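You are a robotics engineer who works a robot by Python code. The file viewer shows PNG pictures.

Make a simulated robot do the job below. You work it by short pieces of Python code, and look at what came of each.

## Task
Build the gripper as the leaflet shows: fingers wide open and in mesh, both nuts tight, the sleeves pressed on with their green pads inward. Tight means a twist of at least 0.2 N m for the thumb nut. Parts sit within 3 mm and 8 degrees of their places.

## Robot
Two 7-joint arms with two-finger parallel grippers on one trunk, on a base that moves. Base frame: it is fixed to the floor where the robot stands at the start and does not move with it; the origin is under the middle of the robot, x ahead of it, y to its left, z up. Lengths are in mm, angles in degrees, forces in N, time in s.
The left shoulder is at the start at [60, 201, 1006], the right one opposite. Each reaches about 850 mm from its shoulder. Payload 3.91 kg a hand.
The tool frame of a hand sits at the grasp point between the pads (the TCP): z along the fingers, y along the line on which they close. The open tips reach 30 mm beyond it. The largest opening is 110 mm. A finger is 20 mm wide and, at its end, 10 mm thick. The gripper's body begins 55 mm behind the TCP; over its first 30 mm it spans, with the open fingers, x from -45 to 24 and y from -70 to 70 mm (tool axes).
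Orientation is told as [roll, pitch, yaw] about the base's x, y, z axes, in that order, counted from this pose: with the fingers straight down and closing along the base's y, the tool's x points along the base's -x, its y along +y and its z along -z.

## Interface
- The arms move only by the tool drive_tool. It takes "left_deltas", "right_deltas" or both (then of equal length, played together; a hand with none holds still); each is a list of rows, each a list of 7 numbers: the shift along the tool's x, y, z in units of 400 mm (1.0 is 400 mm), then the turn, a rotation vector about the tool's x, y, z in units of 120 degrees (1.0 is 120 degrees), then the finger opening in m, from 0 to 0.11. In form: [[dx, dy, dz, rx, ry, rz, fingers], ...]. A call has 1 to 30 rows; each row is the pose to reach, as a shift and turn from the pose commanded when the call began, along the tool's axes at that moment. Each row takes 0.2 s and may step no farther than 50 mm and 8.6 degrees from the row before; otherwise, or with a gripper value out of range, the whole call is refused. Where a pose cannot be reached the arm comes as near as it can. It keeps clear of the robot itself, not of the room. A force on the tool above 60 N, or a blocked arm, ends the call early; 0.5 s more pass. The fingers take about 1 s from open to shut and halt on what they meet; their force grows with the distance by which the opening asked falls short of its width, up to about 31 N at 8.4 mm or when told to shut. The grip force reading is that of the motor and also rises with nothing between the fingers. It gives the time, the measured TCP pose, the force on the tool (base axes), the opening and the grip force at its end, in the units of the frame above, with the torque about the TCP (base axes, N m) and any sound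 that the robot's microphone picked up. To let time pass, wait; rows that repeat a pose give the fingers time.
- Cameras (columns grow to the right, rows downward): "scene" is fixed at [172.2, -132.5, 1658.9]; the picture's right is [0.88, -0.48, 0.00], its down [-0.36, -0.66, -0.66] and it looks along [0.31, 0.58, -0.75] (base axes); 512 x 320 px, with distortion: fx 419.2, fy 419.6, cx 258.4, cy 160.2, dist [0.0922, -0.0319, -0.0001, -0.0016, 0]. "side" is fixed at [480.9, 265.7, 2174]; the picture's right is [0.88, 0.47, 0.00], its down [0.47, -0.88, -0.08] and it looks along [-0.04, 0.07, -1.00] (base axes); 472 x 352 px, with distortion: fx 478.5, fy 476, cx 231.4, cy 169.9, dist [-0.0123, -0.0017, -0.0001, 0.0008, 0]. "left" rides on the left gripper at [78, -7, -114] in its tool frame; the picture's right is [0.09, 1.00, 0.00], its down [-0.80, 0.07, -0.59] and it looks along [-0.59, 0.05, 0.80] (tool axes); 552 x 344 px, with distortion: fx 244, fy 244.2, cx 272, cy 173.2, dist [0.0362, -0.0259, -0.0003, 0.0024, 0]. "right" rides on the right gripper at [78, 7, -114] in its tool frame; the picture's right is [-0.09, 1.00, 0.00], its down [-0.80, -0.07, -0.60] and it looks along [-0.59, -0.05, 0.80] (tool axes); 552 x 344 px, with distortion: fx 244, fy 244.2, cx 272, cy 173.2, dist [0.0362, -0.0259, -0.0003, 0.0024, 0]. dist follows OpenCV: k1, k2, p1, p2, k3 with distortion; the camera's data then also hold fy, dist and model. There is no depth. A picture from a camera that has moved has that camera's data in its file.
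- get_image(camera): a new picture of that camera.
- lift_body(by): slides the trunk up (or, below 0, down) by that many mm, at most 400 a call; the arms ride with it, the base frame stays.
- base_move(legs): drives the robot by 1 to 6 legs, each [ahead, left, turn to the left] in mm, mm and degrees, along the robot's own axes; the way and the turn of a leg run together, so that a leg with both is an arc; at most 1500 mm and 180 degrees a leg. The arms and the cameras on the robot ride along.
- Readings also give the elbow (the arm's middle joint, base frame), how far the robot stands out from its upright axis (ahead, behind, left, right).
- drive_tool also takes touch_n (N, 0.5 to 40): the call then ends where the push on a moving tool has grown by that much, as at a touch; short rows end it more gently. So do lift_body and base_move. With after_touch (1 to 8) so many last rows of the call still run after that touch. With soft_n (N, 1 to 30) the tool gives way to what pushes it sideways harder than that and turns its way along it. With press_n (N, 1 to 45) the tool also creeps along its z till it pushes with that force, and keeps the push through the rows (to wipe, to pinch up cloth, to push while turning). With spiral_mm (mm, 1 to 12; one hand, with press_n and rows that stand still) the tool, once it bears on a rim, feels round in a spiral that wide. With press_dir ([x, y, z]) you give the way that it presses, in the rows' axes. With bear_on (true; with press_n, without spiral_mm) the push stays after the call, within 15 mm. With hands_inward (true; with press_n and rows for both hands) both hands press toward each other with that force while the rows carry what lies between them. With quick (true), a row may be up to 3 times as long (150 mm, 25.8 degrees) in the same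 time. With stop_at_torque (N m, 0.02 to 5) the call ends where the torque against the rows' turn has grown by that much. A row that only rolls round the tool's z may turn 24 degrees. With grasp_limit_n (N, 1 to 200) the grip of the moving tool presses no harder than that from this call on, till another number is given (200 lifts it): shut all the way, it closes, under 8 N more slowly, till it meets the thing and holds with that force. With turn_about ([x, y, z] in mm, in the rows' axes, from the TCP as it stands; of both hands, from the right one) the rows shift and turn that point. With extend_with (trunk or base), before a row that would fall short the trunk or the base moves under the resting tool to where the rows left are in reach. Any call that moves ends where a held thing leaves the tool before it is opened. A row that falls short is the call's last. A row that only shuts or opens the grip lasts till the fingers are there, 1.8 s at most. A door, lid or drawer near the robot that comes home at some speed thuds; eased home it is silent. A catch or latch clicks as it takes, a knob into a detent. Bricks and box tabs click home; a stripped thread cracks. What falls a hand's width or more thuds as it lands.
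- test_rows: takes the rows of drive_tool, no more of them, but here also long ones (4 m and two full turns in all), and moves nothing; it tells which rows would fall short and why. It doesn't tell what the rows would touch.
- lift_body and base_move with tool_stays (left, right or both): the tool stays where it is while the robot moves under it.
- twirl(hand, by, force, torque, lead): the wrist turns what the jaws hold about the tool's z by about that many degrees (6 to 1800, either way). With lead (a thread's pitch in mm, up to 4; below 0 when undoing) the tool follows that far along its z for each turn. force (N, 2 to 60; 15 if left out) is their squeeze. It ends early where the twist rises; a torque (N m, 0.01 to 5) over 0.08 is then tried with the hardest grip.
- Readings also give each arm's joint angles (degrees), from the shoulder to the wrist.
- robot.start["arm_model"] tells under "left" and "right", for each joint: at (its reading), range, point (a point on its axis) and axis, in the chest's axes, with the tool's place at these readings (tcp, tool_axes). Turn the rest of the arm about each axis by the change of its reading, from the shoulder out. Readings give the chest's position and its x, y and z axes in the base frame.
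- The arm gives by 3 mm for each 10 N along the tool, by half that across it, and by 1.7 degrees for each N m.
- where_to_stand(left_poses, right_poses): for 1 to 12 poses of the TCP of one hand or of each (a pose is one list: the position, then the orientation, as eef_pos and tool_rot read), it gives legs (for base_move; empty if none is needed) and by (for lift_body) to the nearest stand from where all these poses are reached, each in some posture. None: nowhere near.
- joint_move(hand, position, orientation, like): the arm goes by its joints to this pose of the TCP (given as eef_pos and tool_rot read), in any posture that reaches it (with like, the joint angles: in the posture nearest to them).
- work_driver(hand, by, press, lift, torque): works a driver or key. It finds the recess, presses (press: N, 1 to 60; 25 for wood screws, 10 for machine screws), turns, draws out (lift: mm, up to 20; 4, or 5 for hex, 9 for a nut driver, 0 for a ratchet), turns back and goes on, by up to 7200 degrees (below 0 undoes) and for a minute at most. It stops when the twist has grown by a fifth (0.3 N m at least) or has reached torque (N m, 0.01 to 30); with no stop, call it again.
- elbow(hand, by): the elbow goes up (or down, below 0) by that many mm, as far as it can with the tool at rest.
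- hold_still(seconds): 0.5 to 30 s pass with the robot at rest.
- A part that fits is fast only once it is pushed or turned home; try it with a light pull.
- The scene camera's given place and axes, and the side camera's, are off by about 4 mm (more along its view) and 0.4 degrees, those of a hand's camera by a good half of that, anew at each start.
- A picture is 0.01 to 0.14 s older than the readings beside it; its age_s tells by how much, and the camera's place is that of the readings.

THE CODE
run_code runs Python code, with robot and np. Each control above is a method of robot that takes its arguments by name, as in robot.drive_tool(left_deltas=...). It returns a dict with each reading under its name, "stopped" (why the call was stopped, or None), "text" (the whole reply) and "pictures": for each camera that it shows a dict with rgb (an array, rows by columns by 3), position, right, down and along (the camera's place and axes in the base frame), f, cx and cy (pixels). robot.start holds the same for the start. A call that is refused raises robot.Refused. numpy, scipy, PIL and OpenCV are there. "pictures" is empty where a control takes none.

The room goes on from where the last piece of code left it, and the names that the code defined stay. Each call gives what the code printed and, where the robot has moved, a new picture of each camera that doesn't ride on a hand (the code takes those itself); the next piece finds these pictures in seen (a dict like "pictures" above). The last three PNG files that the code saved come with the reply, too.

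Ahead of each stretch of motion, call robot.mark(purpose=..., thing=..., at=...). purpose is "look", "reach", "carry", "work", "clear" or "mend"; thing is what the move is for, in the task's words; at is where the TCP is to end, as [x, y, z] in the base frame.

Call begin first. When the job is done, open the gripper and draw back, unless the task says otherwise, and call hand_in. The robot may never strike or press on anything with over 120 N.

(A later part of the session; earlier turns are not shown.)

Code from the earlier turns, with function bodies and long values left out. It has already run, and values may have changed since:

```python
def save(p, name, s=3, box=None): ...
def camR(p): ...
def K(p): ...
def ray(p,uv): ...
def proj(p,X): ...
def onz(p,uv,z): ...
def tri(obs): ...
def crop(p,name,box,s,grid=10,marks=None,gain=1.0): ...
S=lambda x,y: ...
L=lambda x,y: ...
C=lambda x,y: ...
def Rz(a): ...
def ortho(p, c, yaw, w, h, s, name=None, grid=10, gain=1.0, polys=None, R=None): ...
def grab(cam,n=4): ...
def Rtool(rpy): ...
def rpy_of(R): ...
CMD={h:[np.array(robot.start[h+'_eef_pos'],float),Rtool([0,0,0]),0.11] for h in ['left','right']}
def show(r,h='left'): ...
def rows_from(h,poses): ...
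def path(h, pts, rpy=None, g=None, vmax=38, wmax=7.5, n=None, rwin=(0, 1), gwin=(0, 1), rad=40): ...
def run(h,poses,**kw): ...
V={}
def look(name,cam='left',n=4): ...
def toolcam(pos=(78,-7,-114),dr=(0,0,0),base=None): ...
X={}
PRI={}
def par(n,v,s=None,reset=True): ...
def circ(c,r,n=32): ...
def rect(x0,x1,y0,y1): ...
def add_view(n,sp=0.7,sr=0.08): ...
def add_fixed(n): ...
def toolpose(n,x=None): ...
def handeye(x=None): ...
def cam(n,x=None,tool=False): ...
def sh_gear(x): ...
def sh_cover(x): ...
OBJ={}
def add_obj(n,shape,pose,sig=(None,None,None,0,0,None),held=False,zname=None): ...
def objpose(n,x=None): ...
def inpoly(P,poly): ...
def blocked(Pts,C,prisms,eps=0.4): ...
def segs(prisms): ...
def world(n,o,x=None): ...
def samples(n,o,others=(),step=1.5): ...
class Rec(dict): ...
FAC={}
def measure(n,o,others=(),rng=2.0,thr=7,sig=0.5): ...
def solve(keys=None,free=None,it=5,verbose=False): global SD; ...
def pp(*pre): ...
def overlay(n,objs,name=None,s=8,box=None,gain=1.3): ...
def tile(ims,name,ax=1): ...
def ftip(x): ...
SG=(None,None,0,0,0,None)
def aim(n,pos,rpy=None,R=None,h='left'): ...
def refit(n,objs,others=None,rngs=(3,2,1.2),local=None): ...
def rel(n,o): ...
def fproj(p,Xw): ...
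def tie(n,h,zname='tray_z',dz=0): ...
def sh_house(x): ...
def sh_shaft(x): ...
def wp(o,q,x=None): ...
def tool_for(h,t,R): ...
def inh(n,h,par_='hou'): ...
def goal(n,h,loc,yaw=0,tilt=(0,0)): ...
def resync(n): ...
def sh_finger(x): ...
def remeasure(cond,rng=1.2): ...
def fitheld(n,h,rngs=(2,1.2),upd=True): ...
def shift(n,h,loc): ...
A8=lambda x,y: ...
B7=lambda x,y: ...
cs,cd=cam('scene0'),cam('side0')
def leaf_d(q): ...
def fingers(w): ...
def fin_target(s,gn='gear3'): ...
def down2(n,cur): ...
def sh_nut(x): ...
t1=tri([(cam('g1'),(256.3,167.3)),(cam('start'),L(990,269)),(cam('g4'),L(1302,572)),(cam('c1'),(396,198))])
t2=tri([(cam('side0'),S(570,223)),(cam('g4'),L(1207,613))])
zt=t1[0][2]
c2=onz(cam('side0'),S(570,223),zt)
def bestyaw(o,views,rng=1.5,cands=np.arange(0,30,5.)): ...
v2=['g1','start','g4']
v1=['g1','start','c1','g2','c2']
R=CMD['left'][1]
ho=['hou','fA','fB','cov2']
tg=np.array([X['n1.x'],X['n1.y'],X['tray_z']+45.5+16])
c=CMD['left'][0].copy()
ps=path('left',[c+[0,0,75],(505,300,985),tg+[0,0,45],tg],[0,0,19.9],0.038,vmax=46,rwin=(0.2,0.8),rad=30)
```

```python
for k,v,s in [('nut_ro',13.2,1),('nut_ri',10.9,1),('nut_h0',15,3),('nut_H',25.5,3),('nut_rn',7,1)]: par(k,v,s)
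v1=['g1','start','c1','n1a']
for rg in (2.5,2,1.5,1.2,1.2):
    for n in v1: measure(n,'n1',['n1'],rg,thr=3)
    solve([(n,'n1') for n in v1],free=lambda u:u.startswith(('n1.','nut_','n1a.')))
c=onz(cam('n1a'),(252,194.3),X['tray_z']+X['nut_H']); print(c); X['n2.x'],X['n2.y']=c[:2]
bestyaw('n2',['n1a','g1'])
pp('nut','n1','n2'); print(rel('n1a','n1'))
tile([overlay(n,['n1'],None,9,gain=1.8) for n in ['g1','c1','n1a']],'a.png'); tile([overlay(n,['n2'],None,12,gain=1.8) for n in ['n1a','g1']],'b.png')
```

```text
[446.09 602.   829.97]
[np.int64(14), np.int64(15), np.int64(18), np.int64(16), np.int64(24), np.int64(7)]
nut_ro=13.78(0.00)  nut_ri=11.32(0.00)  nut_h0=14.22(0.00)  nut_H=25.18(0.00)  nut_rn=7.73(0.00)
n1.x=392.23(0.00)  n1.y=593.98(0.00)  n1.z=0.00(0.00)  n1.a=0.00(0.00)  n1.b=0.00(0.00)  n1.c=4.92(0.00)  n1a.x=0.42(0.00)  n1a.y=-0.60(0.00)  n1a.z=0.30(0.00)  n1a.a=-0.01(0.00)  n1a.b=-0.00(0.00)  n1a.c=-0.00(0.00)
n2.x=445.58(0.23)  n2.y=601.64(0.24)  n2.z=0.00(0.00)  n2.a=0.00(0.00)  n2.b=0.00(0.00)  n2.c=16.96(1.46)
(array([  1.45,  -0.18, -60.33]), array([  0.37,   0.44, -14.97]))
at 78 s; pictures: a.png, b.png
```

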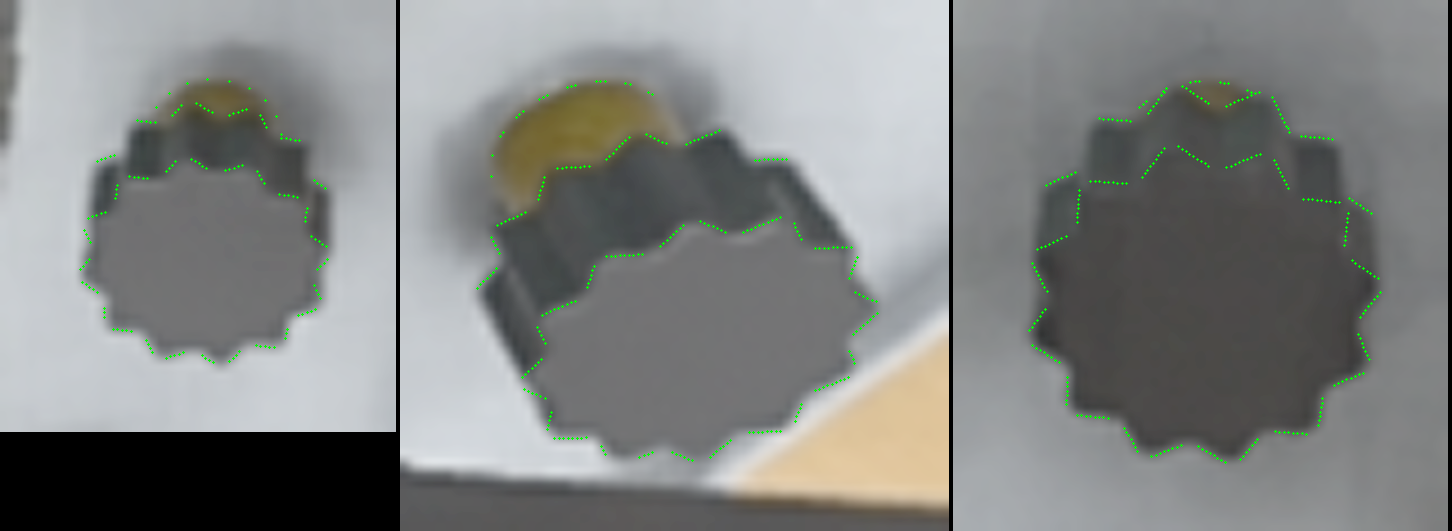

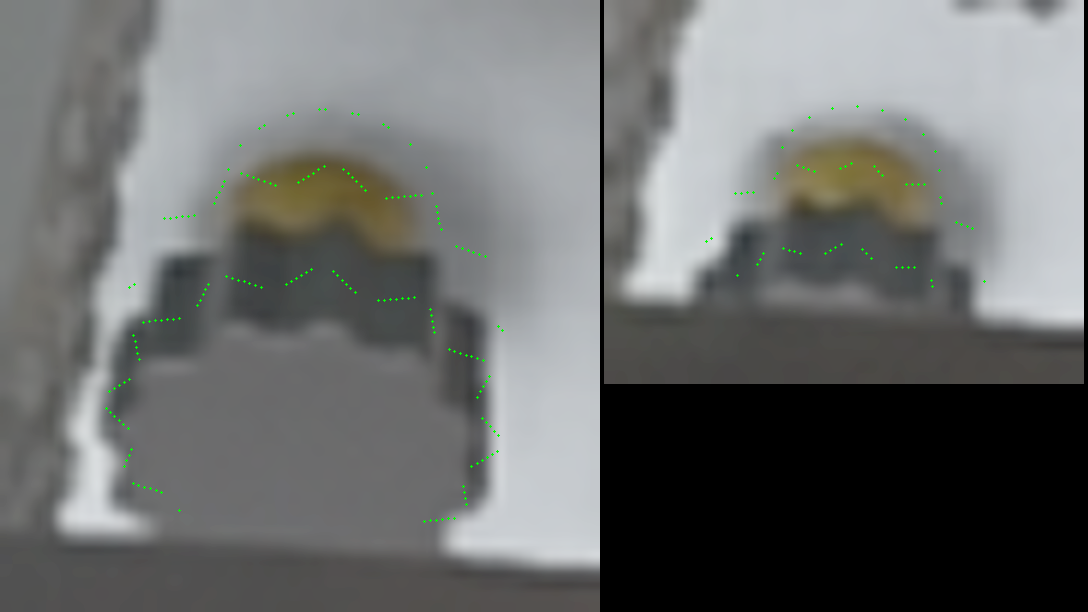

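```python
X['n2.x'],X['n2.y']=449.8,602.2; bestyaw('n2',['n1a','g1']); pp('n2')
tile([overlay(n,['n2'],None,12,gain=1.8) for n in ['n1a','g1']],'b.png')
resync('n1a')
tg=np.array([X['n1.x'],X['n1.y'],X['tray_z']+45.3]); print(tg-CMD['left'][0])
ps=path('left',[tg],[0,0,19.9],n=3); ps+=[(ps[-1][0],ps[-1][1],0.012)]
r=run('left',ps)
look('n1b'); add_view('n1b'); refit('n1b',['n2'],rngs=(2,1.2)); d,a=rel('n1b','n1'); print(d,a)
add_obj('hn1',sh_nut,[d[0],0,d[2],0,0,-15],(3,3,0.7,0.5,0.5,5),held=True)
for rng in (3,2,1.2,1.2):
    measure('n1b','hn1',[],rng,thr=3); solve([('n1b','hn1')],free=lambda u:u.startswith('hn1'))
pp('hn1'); overlay('n1b',['hn1'],'a.png',12,gain=1.8)
```

```text
[np.int64(50), np.int64(47), np.int64(49), np.int64(48), np.int64(47), np.int64(29)]
n2.x=449.46(0.16)  n2.y=602.56(0.19)  n2.z=0.00(0.00)  n2.a=0.00(0.00)  n2.b=0.00(0.00)  n2.c=11.14(1.31)
[  1.92  -0.02 -15.01]
t 80.0 stop: None | pos [393.6, 595.2, 849.9] rot [0.2, -0.2, 19.9] F [-0.2, -0.9, -0.2] T [0.0, 0.0, 0.0] w 24.0 gf 31.3 
   q [38.2, 34.0, -13.3, 75.5, -7.1, 56.0, -25.2] cmd [392.23 593.98 850.1 ] [ 0.   0.  19.9]
n1b cam in cmd frame [  77.55   -9.66 -112.8 ] axes [[0.0881, 0.9961, -0.0045], [-0.7993, 0.068, -0.597], [-0.5944, 0.0562, 0.8022]]
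n1b tcp [393.68 593.79 849.57] rpy [ 0.24 -0.21 19.93] cam-read [ 0.16 -2.82 -0.66]
[ -1.25   0.69 -44.57] [ -0.29   0.14 -15.  ]
hn1.x=-0.75(0.30)  hn1.y=-0.01(0.19)  hn1.z=-45.01(0.48)  hn1.a=0.03(0.45)  hn1.b=0.00(0.42)  hn1.c=-14.99(0.49)
at 80 s; pictures: scene, side, b.png, a.png
```

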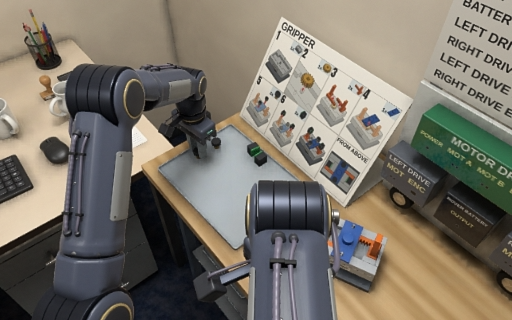

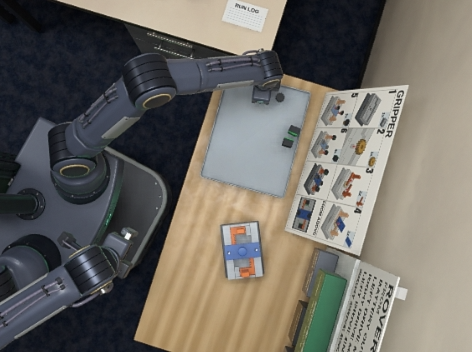

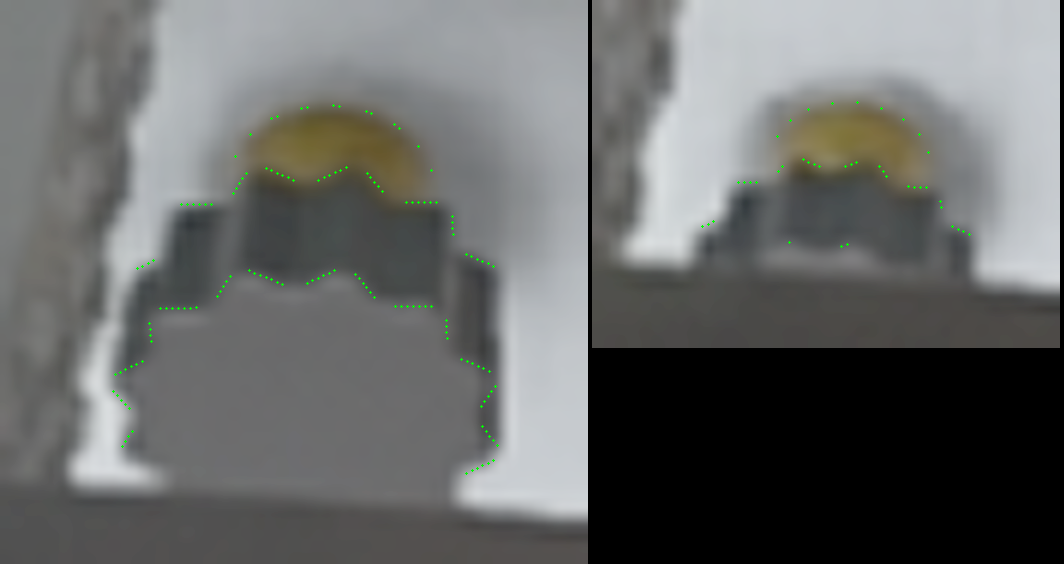

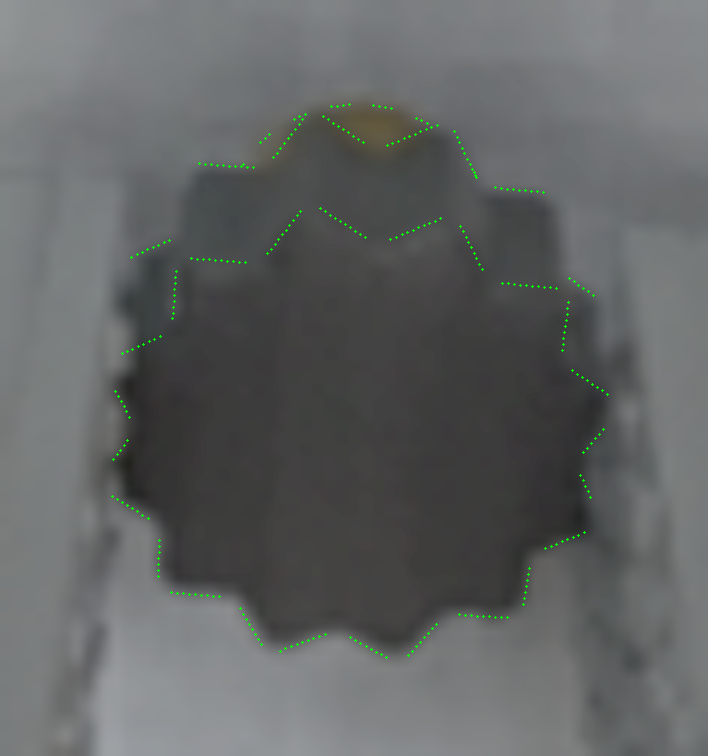

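```python
p,e=goal('n1b','hn1',(-37,0,19),75-34.2-15); print(p,e)
robot.mark(purpose='carry',thing='thumb nut',at=[round(p[0]),round(p[1]),927])
c=CMD['left'][0].copy()
ps=path('left',[c+[0,0,55],(470,320,992),[p[0],p[1],992],p],e,vmax=44,rwin=(0.15,0.8),rad=35); ps+=[ps[-1]]; print(len(ps))
r=run('left',ps)
ho=['hou','fA','fB','cov2','hn1']
def fithou(n,rngs=(4,3,2,1.2)):
    look(n); add_view(n); refit(n,['hou','cov2'],ho,rngs=rngs)
    print('res',[(len(FAC[(n,o)](X)),round(float(np.median(abs(FAC[(n,o)](X))))*.5,2)) for o in ['hou','cov2']])
fithou('n1c'); solve(); print(inh('n1c','hn1'))
overlay('n1c',ho,'a.png',4.5)
```

```text
[524.73 149.07 935.26] [-0.27  0.21 74.99]
19
t 83.9 stop: None | pos [528.6, 149.0, 930.2] rot [0.0, -0.1, 75.2] F [0.4, 0.4, -0.2] T [0.02, 0.02, 0.03] w 24.0 gf 31.1 
   q [-19.8, 38.7, -12.9, 83.0, -13.3, 62.8, 91.3] cmd [524.73 149.07 935.26] [-0.27  0.21 74.99]
n1c cam in cmd frame [  78.61   -9.55 -108.5 ] axes [[0.0936, 0.9956, -0.0023], [-0.7976, 0.0736, -0.5987], [-0.5959, 0.0579, 0.8009]]
n1c tcp [527.5  148.83 930.24] rpy [-0.05 -0.12 75.28] cam-read [-2.19 -0.34  0.08]
res [(445, 0.14), (215, 0.11)]
(array([-35.39,  -1.46,  15.23]), array([ 0.02, -0.13, 26.07]))
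at 84 s; pictures: scene, side, a.png
```

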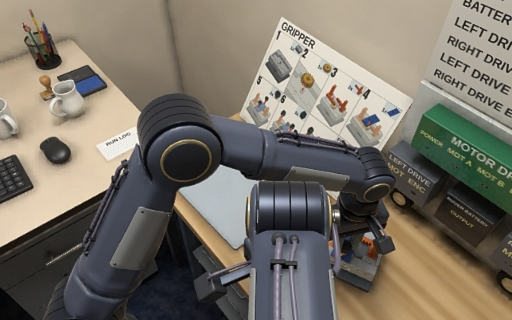

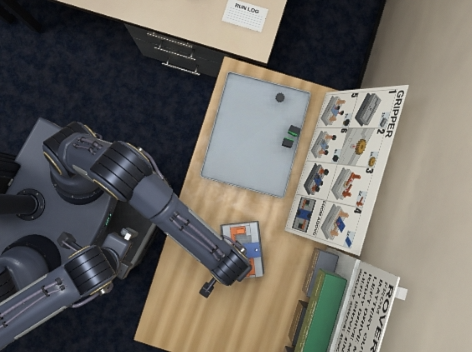

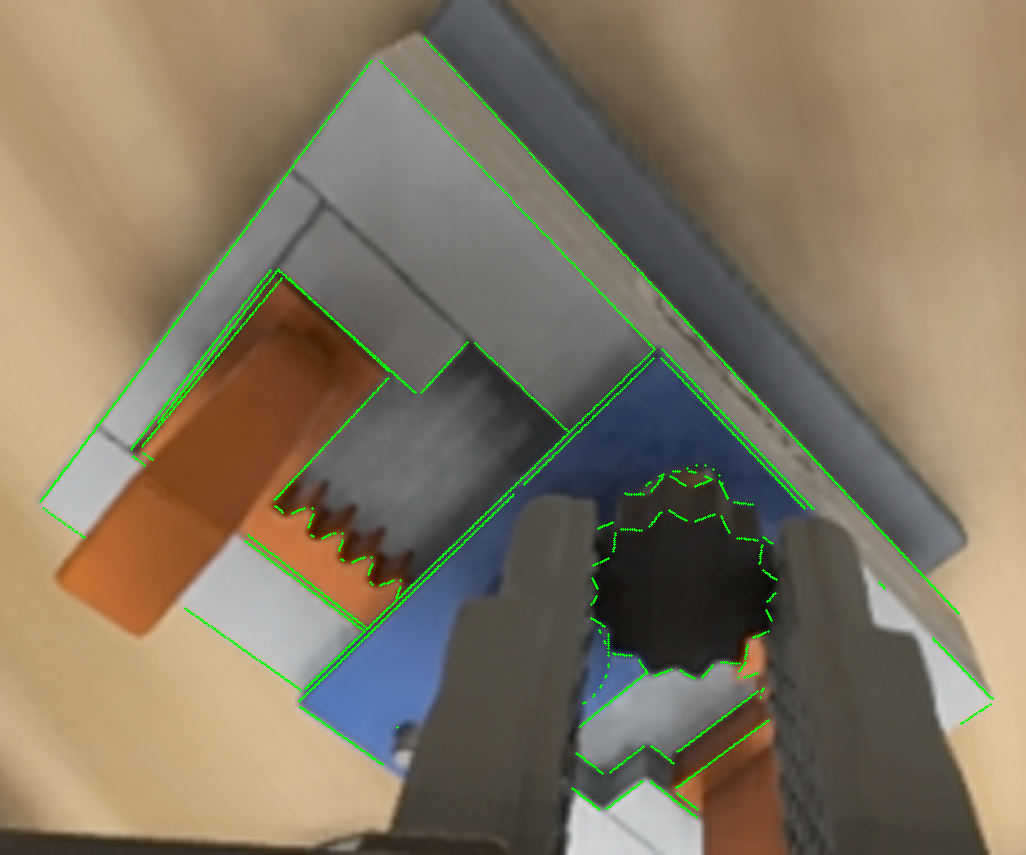

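```python
cur,_=inh('n1c','hn1'); R=CMD['left'][1]; g=CMD['left'][2]
tgt=np.array([-37.0,0,13.2]); p=shift('n1c','hn1',np.r_[cur[:2]+0.75*(tgt-cur)[:2],tgt[2]])
r=run('left',path('left',[p],n=2)+[(p,R,g)])
fithou('n1d',(2,1.2)); cur,_=inh('n1d','hn1'); print(cur)
if np.linalg.norm((cur-tgt)[:2])<0.8:
    p=shift('n1d','hn1',np.r_[cur[:2]+0.5*(tgt-cur)[:2],0])
    r=run('left',[(p+[0,0,d],R,g) for d in (12,11,10,9,8,7,6,5,4)],touch_n=3)
    fithou('n1e'); print(inh('n1e','hn1')); overlay('n1e',ho,'a.png',4.5)
```

```text
t 84.6 stop: None | pos [526.1, 149.2, 929.5] rot [0.1, -0.1, 75.2] F [-0.7, 0.8, 0.2] T [0.02, -0.02, 0.03] w 24.0 gf 31.0 
   q [-20.0, 38.5, -13.0, 83.7, -13.4, 62.4, 91.4] cmd [523.11 149.3  933.23] [-0.27  0.21 74.99]
n1d cam in cmd frame [  79.22   -9.32 -110.03] axes [[0.0921, 0.9957, -0.0027], [-0.7968, 0.0721, -0.5999], [-0.5972, 0.0574, 0.8001]]
n1d tcp [525.3  148.85 929.7 ] rpy [ 0.01 -0.16 75.24] cam-read [-1.59 -0.69  0.4 ]
res [(440, 0.14), (221, 0.1)]
[-37.6    0.11  14.04]
t 86.2 stop: stopped in row 6 (left hand): the force on the tool changed by as much as was asked; the commanded pose now lies on the row's line, as far along as the tool got | pos [526.7, 147.8, 924.9] rot [0.0, -0.1, 75.2] F [2.1, 1.4, -1.0] T [0.01, -0.03, 0.05] w 24.0 gf 31.1 
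   q [-19.8, 38.8, -13.0, 84.0, -13.4, 61.7, 91.4] cmd [526.7 147.8 924.9] [ 0.  -0.1 75.2]
n1e cam in cmd frame [  77.95   -5.65 -114.04] axes [[0.0893, 0.996, 0.0019], [-0.8009, 0.0729, -0.5943], [-0.592, 0.0516, 0.8043]]
n1e tcp [526.08 148.04 924.95] rpy [-0.05 -0.13 75.26] cam-read [-1.24  0.49  0.11]
res [(446, 0.14), (214, 0.1)]
(array([-37.11,  -0.22,   9.69]), array([ 0.05, -0.12, 26.12]))
at 86 s; pictures: scene, side, a.png
```

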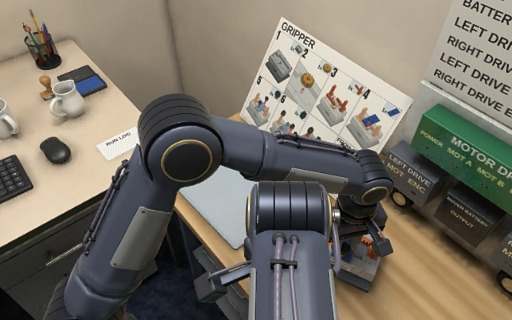

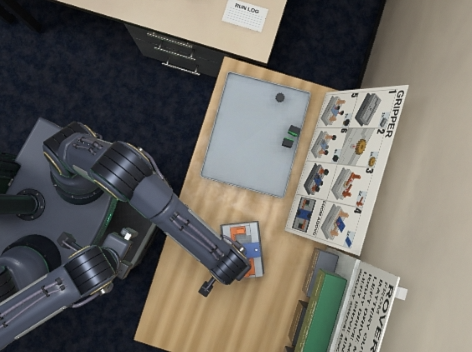

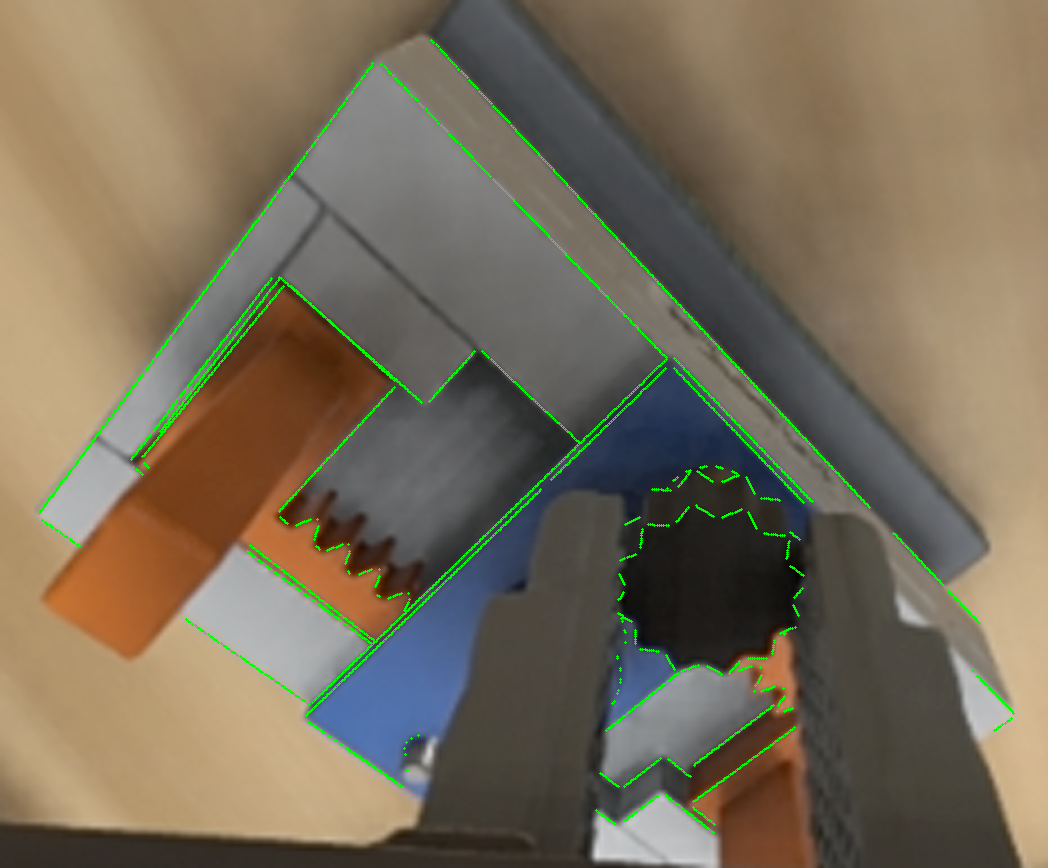

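```python
resync('n1e')
def turn_poses(axis_pt,deg,step=8.3,g=None,dz=0):
    p0,Rc,g0=CMD['left']; n=int(np.ceil(abs(deg)/step)); out=[]
    for k in range(1,n+1):
        M=Rz(-deg*k/n); a=np.array([axis_pt[0],axis_pt[1],p0[2]])
        out.append((a+M@(p0-a)+[0,0,dz*k/n],M@Rc,g0 if g is None else g))
    return out
ax=world('n1e','hn1')[0]
robot.mark(purpose='work',thing='thumb nut',at=[526,148,920])
ps=turn_poses(ax,150); ps=[tuple(CMD['left'])]+ps
r=run('left',ps,press_n=4,stop_at_torque=0.12); print(r['text'])
fithou('n1f'); print(inh('n1f','hn1')); overlay('n1f',ho,'a.png',4.5)
```

```text
t 90.7 stop: None | pos [526.4, 147.4, 925.1] rot [0.0, -0.1, -74.8] F [1.6, 0.6, 4.1] T [0.03, -0.02, 0.03] w 24.0 gf 30.7 
   q [0.2, 39.5, 17.9, 84.0, -33.6, 67.1, -44.8] cmd [526.4 147.4 925.1] [  0.   -0.1 -74.8]
t: 90.7
left_eef_pos: [526.4, 147.4, 925.1]
left_tool_rot: [0.0, -0.1, -74.8]
left_wrist_force: [1.6, 0.6, 4.1]
left_torque: [0.03, -0.02, 0.03]
left_gripper_width: 24.0
left_finger_force: 30.7
left_joint angles: [0.2, 39.5, 17.9, 84.0, -33.6, 67.1, -44.8]
left_elbow: [273.4, 291.4, 1251.0]
right_eef_pos: [305.0, 45.8, 1111.6]
right_tool_rot: [-0.1, 0.0, -0.1]
right_wrist_force: [-0.9, 1.1, 1.2]
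right_torque: [-0.03, 0.0, -0.01]
right_gripper_width: 110.1
right_finger_force: 0.2
right_joint angles: [-44.2, 21.8, 13.3, 88.7, -15.6, 87.4, 60.5]
right_elbow: [149.2, -227.6, 1329.9]
left joints allow a turn about the tool's z of: [140.0, -240.0]
trunk travel left (down, up): [-450.0, 140.0]
robot x, y, heading: [-1.7, -0.6, 0.1]
stands out: [587.0, 287.0, 367.0, 299.0]
chest position: [1.5, 0.1, 1005.8]
chest axes: [[1.0, 0.0, -0.0018], [0.0, 1.0, -0.0004], [0.0018, 0.0004, 1.0]]
n1f cam in cmd frame [  76.16   -7.96 -113.33] axes [[0.0872, 0.9962, -0.0002], [-0.8019, 0.0701, -0.5934], [-0.5911, 0.0519, 0.8049]]
n1f tcp [526.19 146.4  924.76] rpy [  0.01  -0.09 -74.8 ] cam-read [-0.43 -2.   -0.68]
res [(348, 0.19), (330, 0.11)]
(array([-36.92,  -0.08,   9.04]), array([   0.14,   -0.12, -124.01]))
at 91 s; pictures: scene, side, a.png
```

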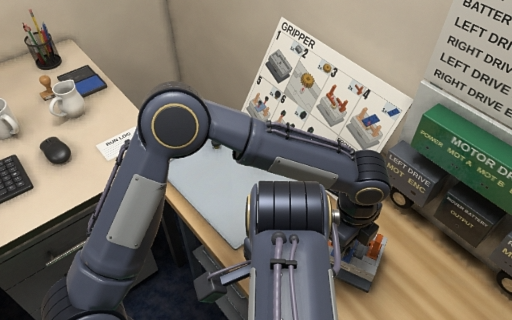

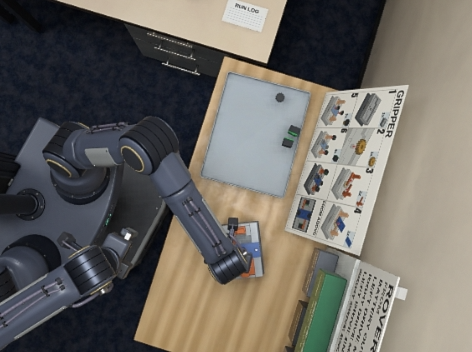

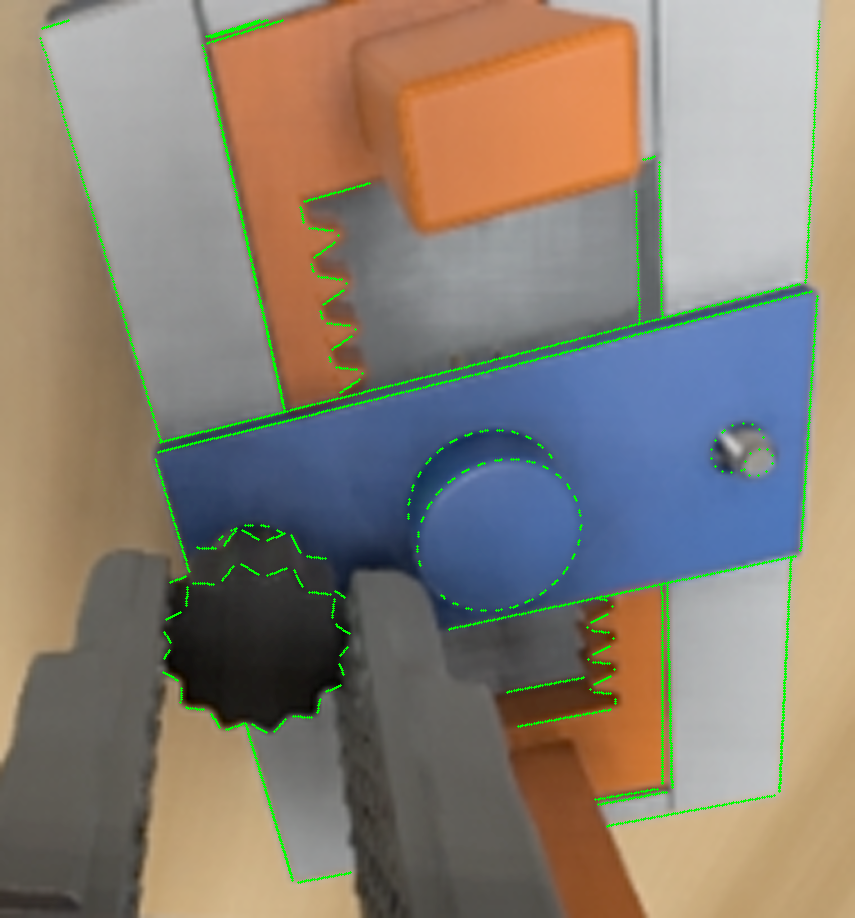

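```python
resync('n1f'); c=CMD['left'][0].copy(); R=CMD['left'][1]
r=run('left',[(c+[0,0,2.5],R,g)]*3); print(r.get('left_mean force'))
fithou('n1g',(2,1.2)); print(inh('n1g','hn1'))
```

```text
t 91.3 stop: None | pos [526.4, 147.4, 925.1] rot [0.1, -0.1, -74.8] F [4.4, 2.0, 1.2] T [-0.03, 0.01, 0.0] w 24.0 gf 31.1 
   q [0.2, 39.4, 17.9, 84.0, -33.6, 67.1, -44.8] cmd [526.1  147.11 927.15] [  0.06  -0.12 -74.8 ]
[3.56, 1.66, 0.88]
n1g cam in cmd frame [  76.22   -7.51 -111.32] axes [[0.0872, 0.9962, 0.0004], [-0.8024, 0.0705, -0.5926], [-0.5904, 0.0514, 0.8055]]
n1g tcp [526.2  146.38 924.74] rpy [  0.07  -0.08 -74.8 ] cam-read [-0.4  -2.03 -0.72]
res [(349, 0.18), (337, 0.11)]
(array([-36.93,  -0.09,   9.03]), array([   0.17,   -0.06, -124.07]))
at 91 s; pictures: scene, side
```

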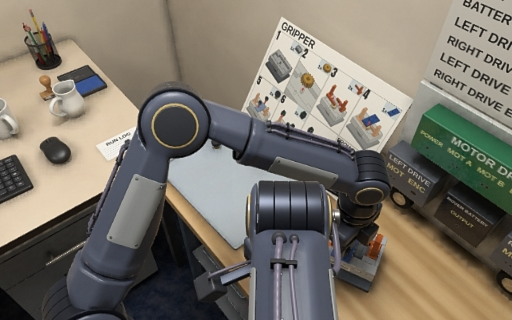

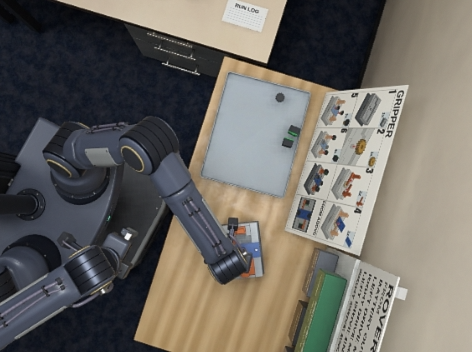

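```python
c=CMD['left'][0].copy()
r=run('left',[(c+[0.6,0.3,3.0],R,g)]*3); print(r.get('left_mean force'))
fithou('n1h',(3,2,1.2)); print(inh('n1h','hn1'))
```

```text
t 92.0 stop: None | pos [526.5, 147.4, 925.1] rot [0.0, -0.1, -74.8] F [0.3, 0.6, -11.4] T [0.01, -0.05, -0.02] w 24.0 gf 30.8 
   q [0.1, 39.4, 17.8, 84.0, -33.5, 67.3, -44.8] cmd [526.7  147.41 930.15] [  0.06  -0.12 -74.8 ]
[0.42, 0.28, -10.14]
n1h cam in cmd frame [  76.14   -7.95 -108.42] axes [[0.089, 0.996, 0.0025], [-0.8023, 0.0732, -0.5923], [-0.5902, 0.0507, 0.8057]]
n1h tcp [526.3  146.43 924.78] rpy [ -0.05  -0.08 -74.75] cam-read [-0.41 -1.93 -0.64]
res [(348, 0.17), (337, 0.12)]
(array([-36.92,  -0.08,   9.06]), array([   0.06,   -0.1 , -123.98]))
at 92 s; pictures: scene, side
```

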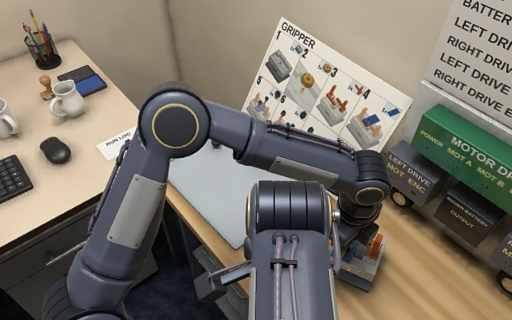

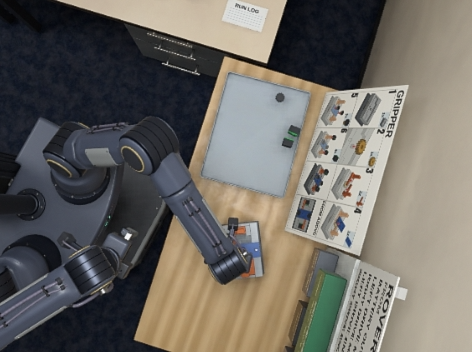

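```python
tp,tR=toolpose('n1h'); ax=wp('hou',(-37,0,0)); dl=np.r_[(ax-tp)[:2],0]; print(dl)
c=CMD['left'][0]+[0,0,-3.0]; R=CMD['left'][1]
ps=[(c,R,g),(c,R,0.033)]
ps+=[(c+dl,Rz(8)@R,0.033)]+[(c+dl,Rz(a)@R,0.033) for a in (26,49,72,95,118,138,150)]
r=run('left',ps)
fithou('n1i',(3,2,1.2)); tp,tR=toolpose('n1i'); print(tp-ax, rpy_of(tR)); overlay('n1i',ho,'a.png',4.5)
```

```text
[-0.33  0.74  0.  ]
t 94.8 stop: None | pos [525.3, 148.1, 925.4] rot [0.1, 0.1, 75.5] F [0.5, 0.4, 0.2] T [0.05, 0.0, 0.0] w 33.1 gf 0.0 
   q [-20.9, 38.9, -14.6, 83.8, -12.0, 61.9, 90.7] cmd [526.38 148.16 927.15] [ 0.06 -0.12 75.2 ]
n1i cam in cmd frame [  79.69   -6.03 -114.33] axes [[0.0925, 0.9957, 0.0002], [-0.8032, 0.0747, -0.591], [-0.5885, 0.0545, 0.8067]]
n1i tcp [524.93 147.29 926.31] rpy [ 0.07  0.08 75.5 ] cam-read [-0.74 -1.63  1.83]
res [(434, 0.13), (193, 0.11)]
[-0.37 -0.71 55.56] [ 0.09  0.08 75.47]
at 95 s; pictures: scene, side, a.png
```

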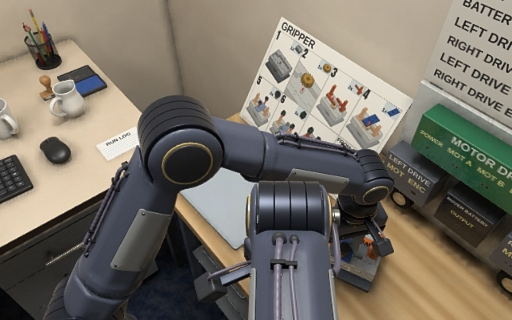

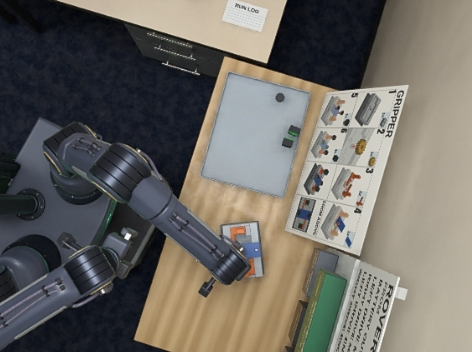

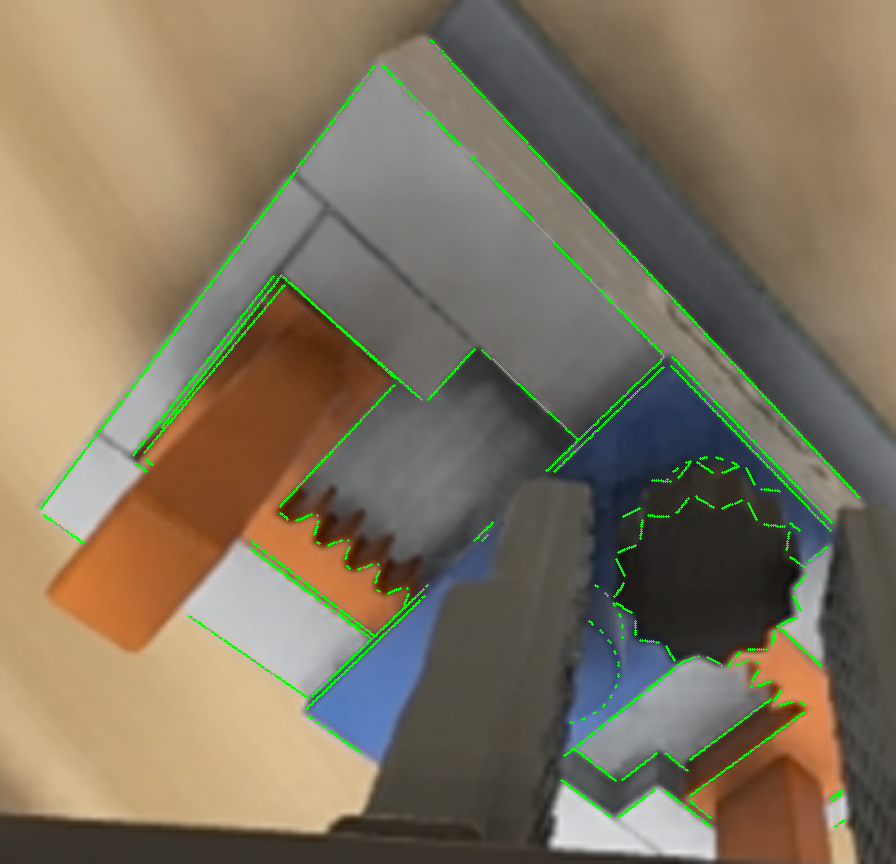

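```python
r=robot.twirl(hand='left',by=1080,force=15,lead=1.0); print(r['text'])
def sync_read(r):
    CMD['left']=[np.array(r['left_eef_pos'],float),Rtool(r['left_tool_rot']),r['left_gripper_width']/1000]; show(r)
sync_read(r)
ho=['hou','fA','fB','cov2']
fithou('n1j'); tp,tR=toolpose('n1j'); print(tp-ax,rpy_of(tR))
add_obj('nA',sh_nut,[-37,0,6,0,0,0],(0,0,None,0,0,None)); OBJ['nA']['parent']='hou'; ho=ho+['nA']
bestyaw('nA',['n1j']); pp('nA'); overlay('n1j',ho,'a.png',4.5)
```

```text
t: 154.8
left_eef_pos: [526.7, 147.5, 924.8]
left_tool_rot: [-0.8, 1.0, -105.3]
left_wrist_force: [0.1, 0.2, 0.3]
left_mean force: [0.55, 0.16, -0.19]
left_torque: [-0.01, -0.01, 0.02]
left_gripper_width: 38.5
left_finger_force: 0.0
left_joint angles: [-3.6, 39.4, 12.6, 83.3, -31.0, 67.3, -76.7]
left_elbow: [275.0, 278.3, 1258.9]
right_eef_pos: [305.0, 45.7, 1111.6]
right_tool_rot: [-0.1, 0.0, -0.1]
right_wrist_force: [1.1, 0.2, -0.2]
right_mean force: [0.0, 0.02, -0.11]
right_torque: [0.01, 0.0, 0.0]
right_gripper_width: 110.1
right_finger_force: 0.2
right_joint angles: [-44.2, 21.8, 13.3, 88.7, -15.6, 87.5, 60.5]
right_elbow: [149.2, -227.6, 1329.9]
trunk travel left (down, up): [-450.0, 140.0]
robot x, y, heading: [-1.7, -0.6, 0.1]
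stands out: [587.0, 287.0, 352.0, 299.0]
chest position: [1.8, -0.4, 1005.5]
chest axes: [[1.0, 0.0, -0.0018], [0.0, 1.0, -0.0004], [0.0018, 0.0004, 1.0]]
fingers rolled: 1080.0
strokes: 7
t 154.8 stop: None | pos [526.7, 147.5, 924.8] rot [-0.8, 1.0, -105.3] F [0.1, 0.2, 0.3] T [-0.01, -0.01, 0.02] w 38.5 gf 0.0 
   q [-3.6, 39.4, 12.6, 83.3, -31.0, 67.3, -76.7] cmd [526.7 147.5 924.8] [  -0.8    1.  -105.3]
n1j cam in cmd frame [  76.91   -8.61 -114.37] axes [[0.0896, 0.996, -0.0002], [-0.8007, 0.0719, -0.5948], [-0.5924, 0.0534, 0.8039]]
n1j tcp [525.87 147.08 925.04] rpy [  -0.79    0.96 -105.23] cam-read [-1.66 -0.84  0.48]
res [(432, 0.17), (373, 0.14)]
[-0.26 -0.01 54.3 ] [  -0.75    0.96 -105.17]
[np.int64(52), np.int64(36), np.int64(14), np.int64(23), np.int64(53), np.int64(52)]
nA.x=-37.00(0.00)  nA.y=0.00(0.00)  nA.z=5.90(0.14)  nA.a=0.00(0.00)  nA.b=0.00(0.00)  nA.c=25.47(0.46)
at 155 s; pictures: scene, side, a.png
```

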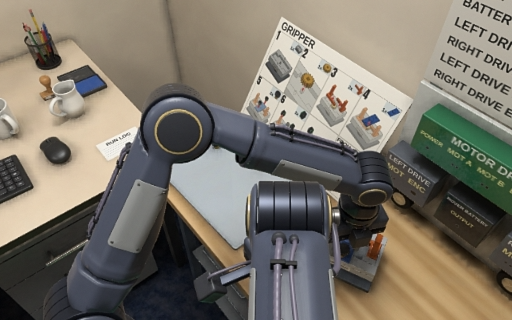

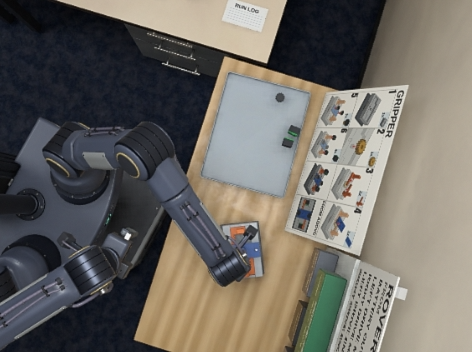

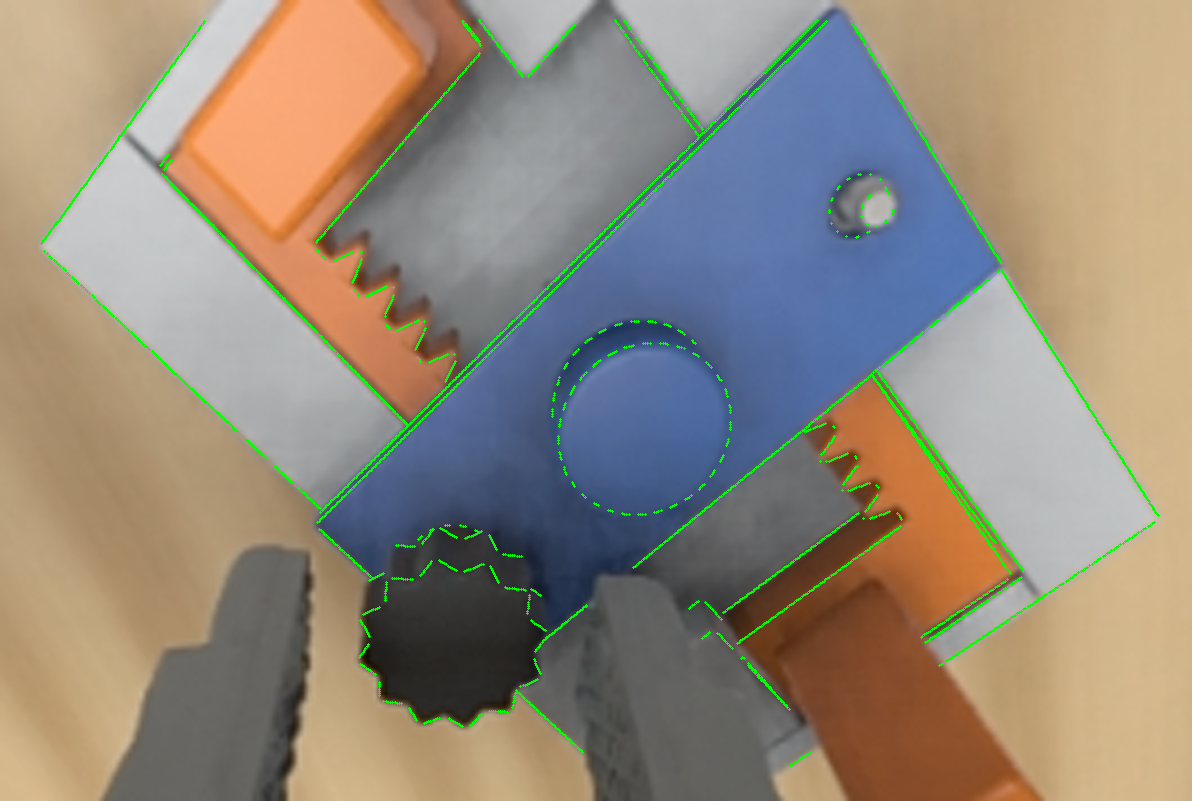

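```python
FAC.pop(('n1j','nA')); resync('n1j')
def wind_back(tgt,yaw,g):
    p0,Rc,_=CMD['left']; y0=rpy_of(Rc)[2]; Rl=Rtool([0,0,y0+6]); tgt=np.array(tgt,float)
    out=[(tgt,Rl,g)]; tot=yaw-(y0+6); n=int(np.ceil(tot/22.5))+1
    fr=np.cumsum([0.6]+[1]*(n-2)+[0.5]); fr/=fr[-1]
    return out+[(tgt,Rz(tot*f)@Rl,g) for f in fr]
tgt=wp('hou',(-37,0,5.9+45.0))
r=run('left',wind_back(tgt,75,0.034))
fithou('n1k'); tp,tR=toolpose('n1k'); print(tp-ax,rpy_of(tR))
```

```text
t 157.8 stop: None | pos [527.2, 148.1, 921.3] rot [0.0, 0.3, 74.9] F [-0.3, -1.4, -0.4] T [0.02, 0.02, -0.02] w 33.5 gf 0.0 
   q [-28.6, 41.6, -27.3, 83.9, -2.4, 60.4, 83.2] cmd [525.84 147.85 921.67] [ 0.  0. 75.]
n1k cam in cmd frame [  79.01   -7.47 -113.73] axes [[0.0868, 0.9962, -0.0003], [-0.8025, 0.0697, -0.5926], [-0.5904, 0.0517, 0.8055]]
n1k tcp [526.6  147.36 921.3 ] rpy [ 0.01  0.18 74.94] cam-read [-1.21 -1.47  0.01]
res [(424, 0.13), (183, 0.13)]
[ 1.15 -0.9  49.76] [ 0.04  0.16 74.87]
at 158 s; pictures: scene, side
```

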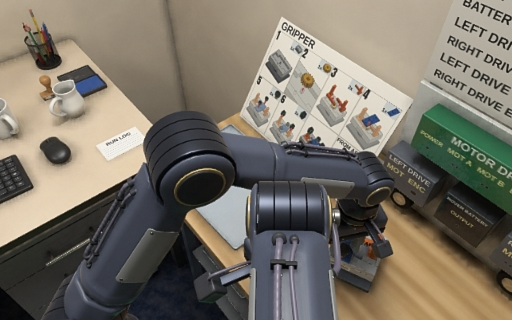

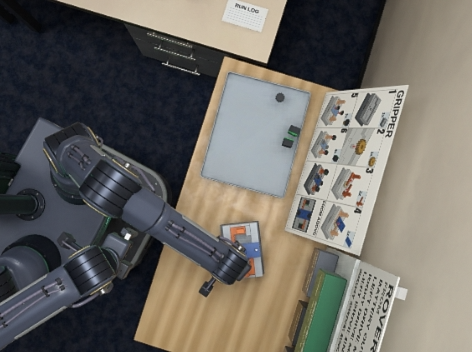

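```python
c=CMD['left'][0]+[-0.85,0.55,0.7]; R=CMD['left'][1]
r=run('left',[(c,R,0.034)])
r=robot.twirl(hand='left',by=900,force=15,lead=1.0,torque=0.3); print(r['text']); sync_read(r)
ho=['hou','fA','fB','cov2','nA']; X['nA.z']=4.3
fithou('n1l'); tp,tR=toolpose('n1l'); print(tp-ax,rpy_of(tR)); pp('n1l')
bestyaw('nA',['n1l']); pp('nA'); overlay('n1l',ho,'a.png',4.5)
```

```text
t 158.5 stop: None | pos [525.6, 148.9, 920.2] rot [0.0, 0.2, 74.8] F [-0.4, -0.2, -1.0] T [0.0, 0.02, -0.02] w 33.5 gf 0.1 
   q [-28.7, 41.2, -27.4, 84.4, -2.5, 60.2, 83.1] cmd [524.99 148.4  922.37] [ 0.  0. 75.]
t: 175.2
left_eef_pos: [525.5, 148.9, 921.4]
left_tool_rot: [-0.2, -0.3, -145.7]
left_wrist_force: [-0.8, 0.5, 0.1]
left_mean force: [0.49, -0.03, -0.15]
left_torque: [-0.02, 0.0, 0.01]
left_gripper_width: 37.9
left_finger_force: 0.0
left_joint angles: [2.2, 40.3, 20.9, 83.9, -35.6, 68.1, -114.4]
left_elbow: [277.1, 298.1, 1245.4]
right_eef_pos: [305.0, 45.7, 1111.6]
right_tool_rot: [-0.1, 0.0, -0.1]
right_wrist_force: [0.4, -0.9, 0.5]
right_mean force: [0.09, 0.0, 0.06]
right_torque: [0.0, -0.04, 0.0]
right_gripper_width: 110.1
right_finger_force: 0.0
right_joint angles: [-44.2, 21.8, 13.3, 88.7, -15.6, 87.5, 60.5]
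right_elbow: [149.2, -227.6, 1329.9]
trunk travel left (down, up): [-450.0, 140.0]
robot x, y, heading: [-1.7, -0.6, 0.1]
stands out: [613.0, 287.0, 375.0, 299.0]
chest position: [1.8, -0.3, 1005.5]
chest axes: [[1.0, 0.0, -0.0018], [0.0, 1.0, -0.0005], [0.0018, 0.0005, 1.0]]
fingers rolled: 199.0
strokes: 3
stopped: it turns too hard, or the strokes slip, at about 0.24 N m
t 175.2 stop: it turns too hard, or the strokes slip, at about 0.24 N m | pos [525.5, 148.9, 921.4] rot [-0.2, -0.3, -145.7] F [-0.8, 0.5, 0.1] T [-0.02, 0.0, 0.01] w 37.9 gf 0.0 
   q [2.2, 40.3, 20.9, 83.9, -35.6, 68.1, -114.4] cmd [525.5 148.9 921.4] [  -0.2   -0.3 -145.7]
n1l cam in cmd frame [  76.89   -4.67 -113.39] axes [[0.0883, 0.9961, -0.0008], [-0.8003, 0.0704, -0.5955], [-0.5931, 0.0532, 0.8034]]
n1l tcp [525.65 147.47 921.19] rpy [  -0.17   -0.37 -145.67] cam-read [ 0.3  -2.86 -0.42]
res [(415, 0.17), (217, 0.21)]
[-0.4  -0.25 50.41] [  -0.3    -0.35 -145.68]
n1l.x=-0.21(0.06)  n1l.y=0.13(0.06)  n1l.z=-0.02(0.07)  n1l.a=0.12(0.06)  n1l.b=0.06(0.06)  n1l.c=-0.01(0.02)
[np.int64(23), np.int64(25), np.int64(53), np.int64(57), np.int64(57), np.int64(32)]
nA.x=-37.00(0.00)  nA.y=0.00(0.00)  nA.z=5.15(0.22)  nA.a=0.00(0.00)  nA.b=0.00(0.00)  nA.c=15.58(0.76)
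at 175 s; pictures: scene, side, a.png
```

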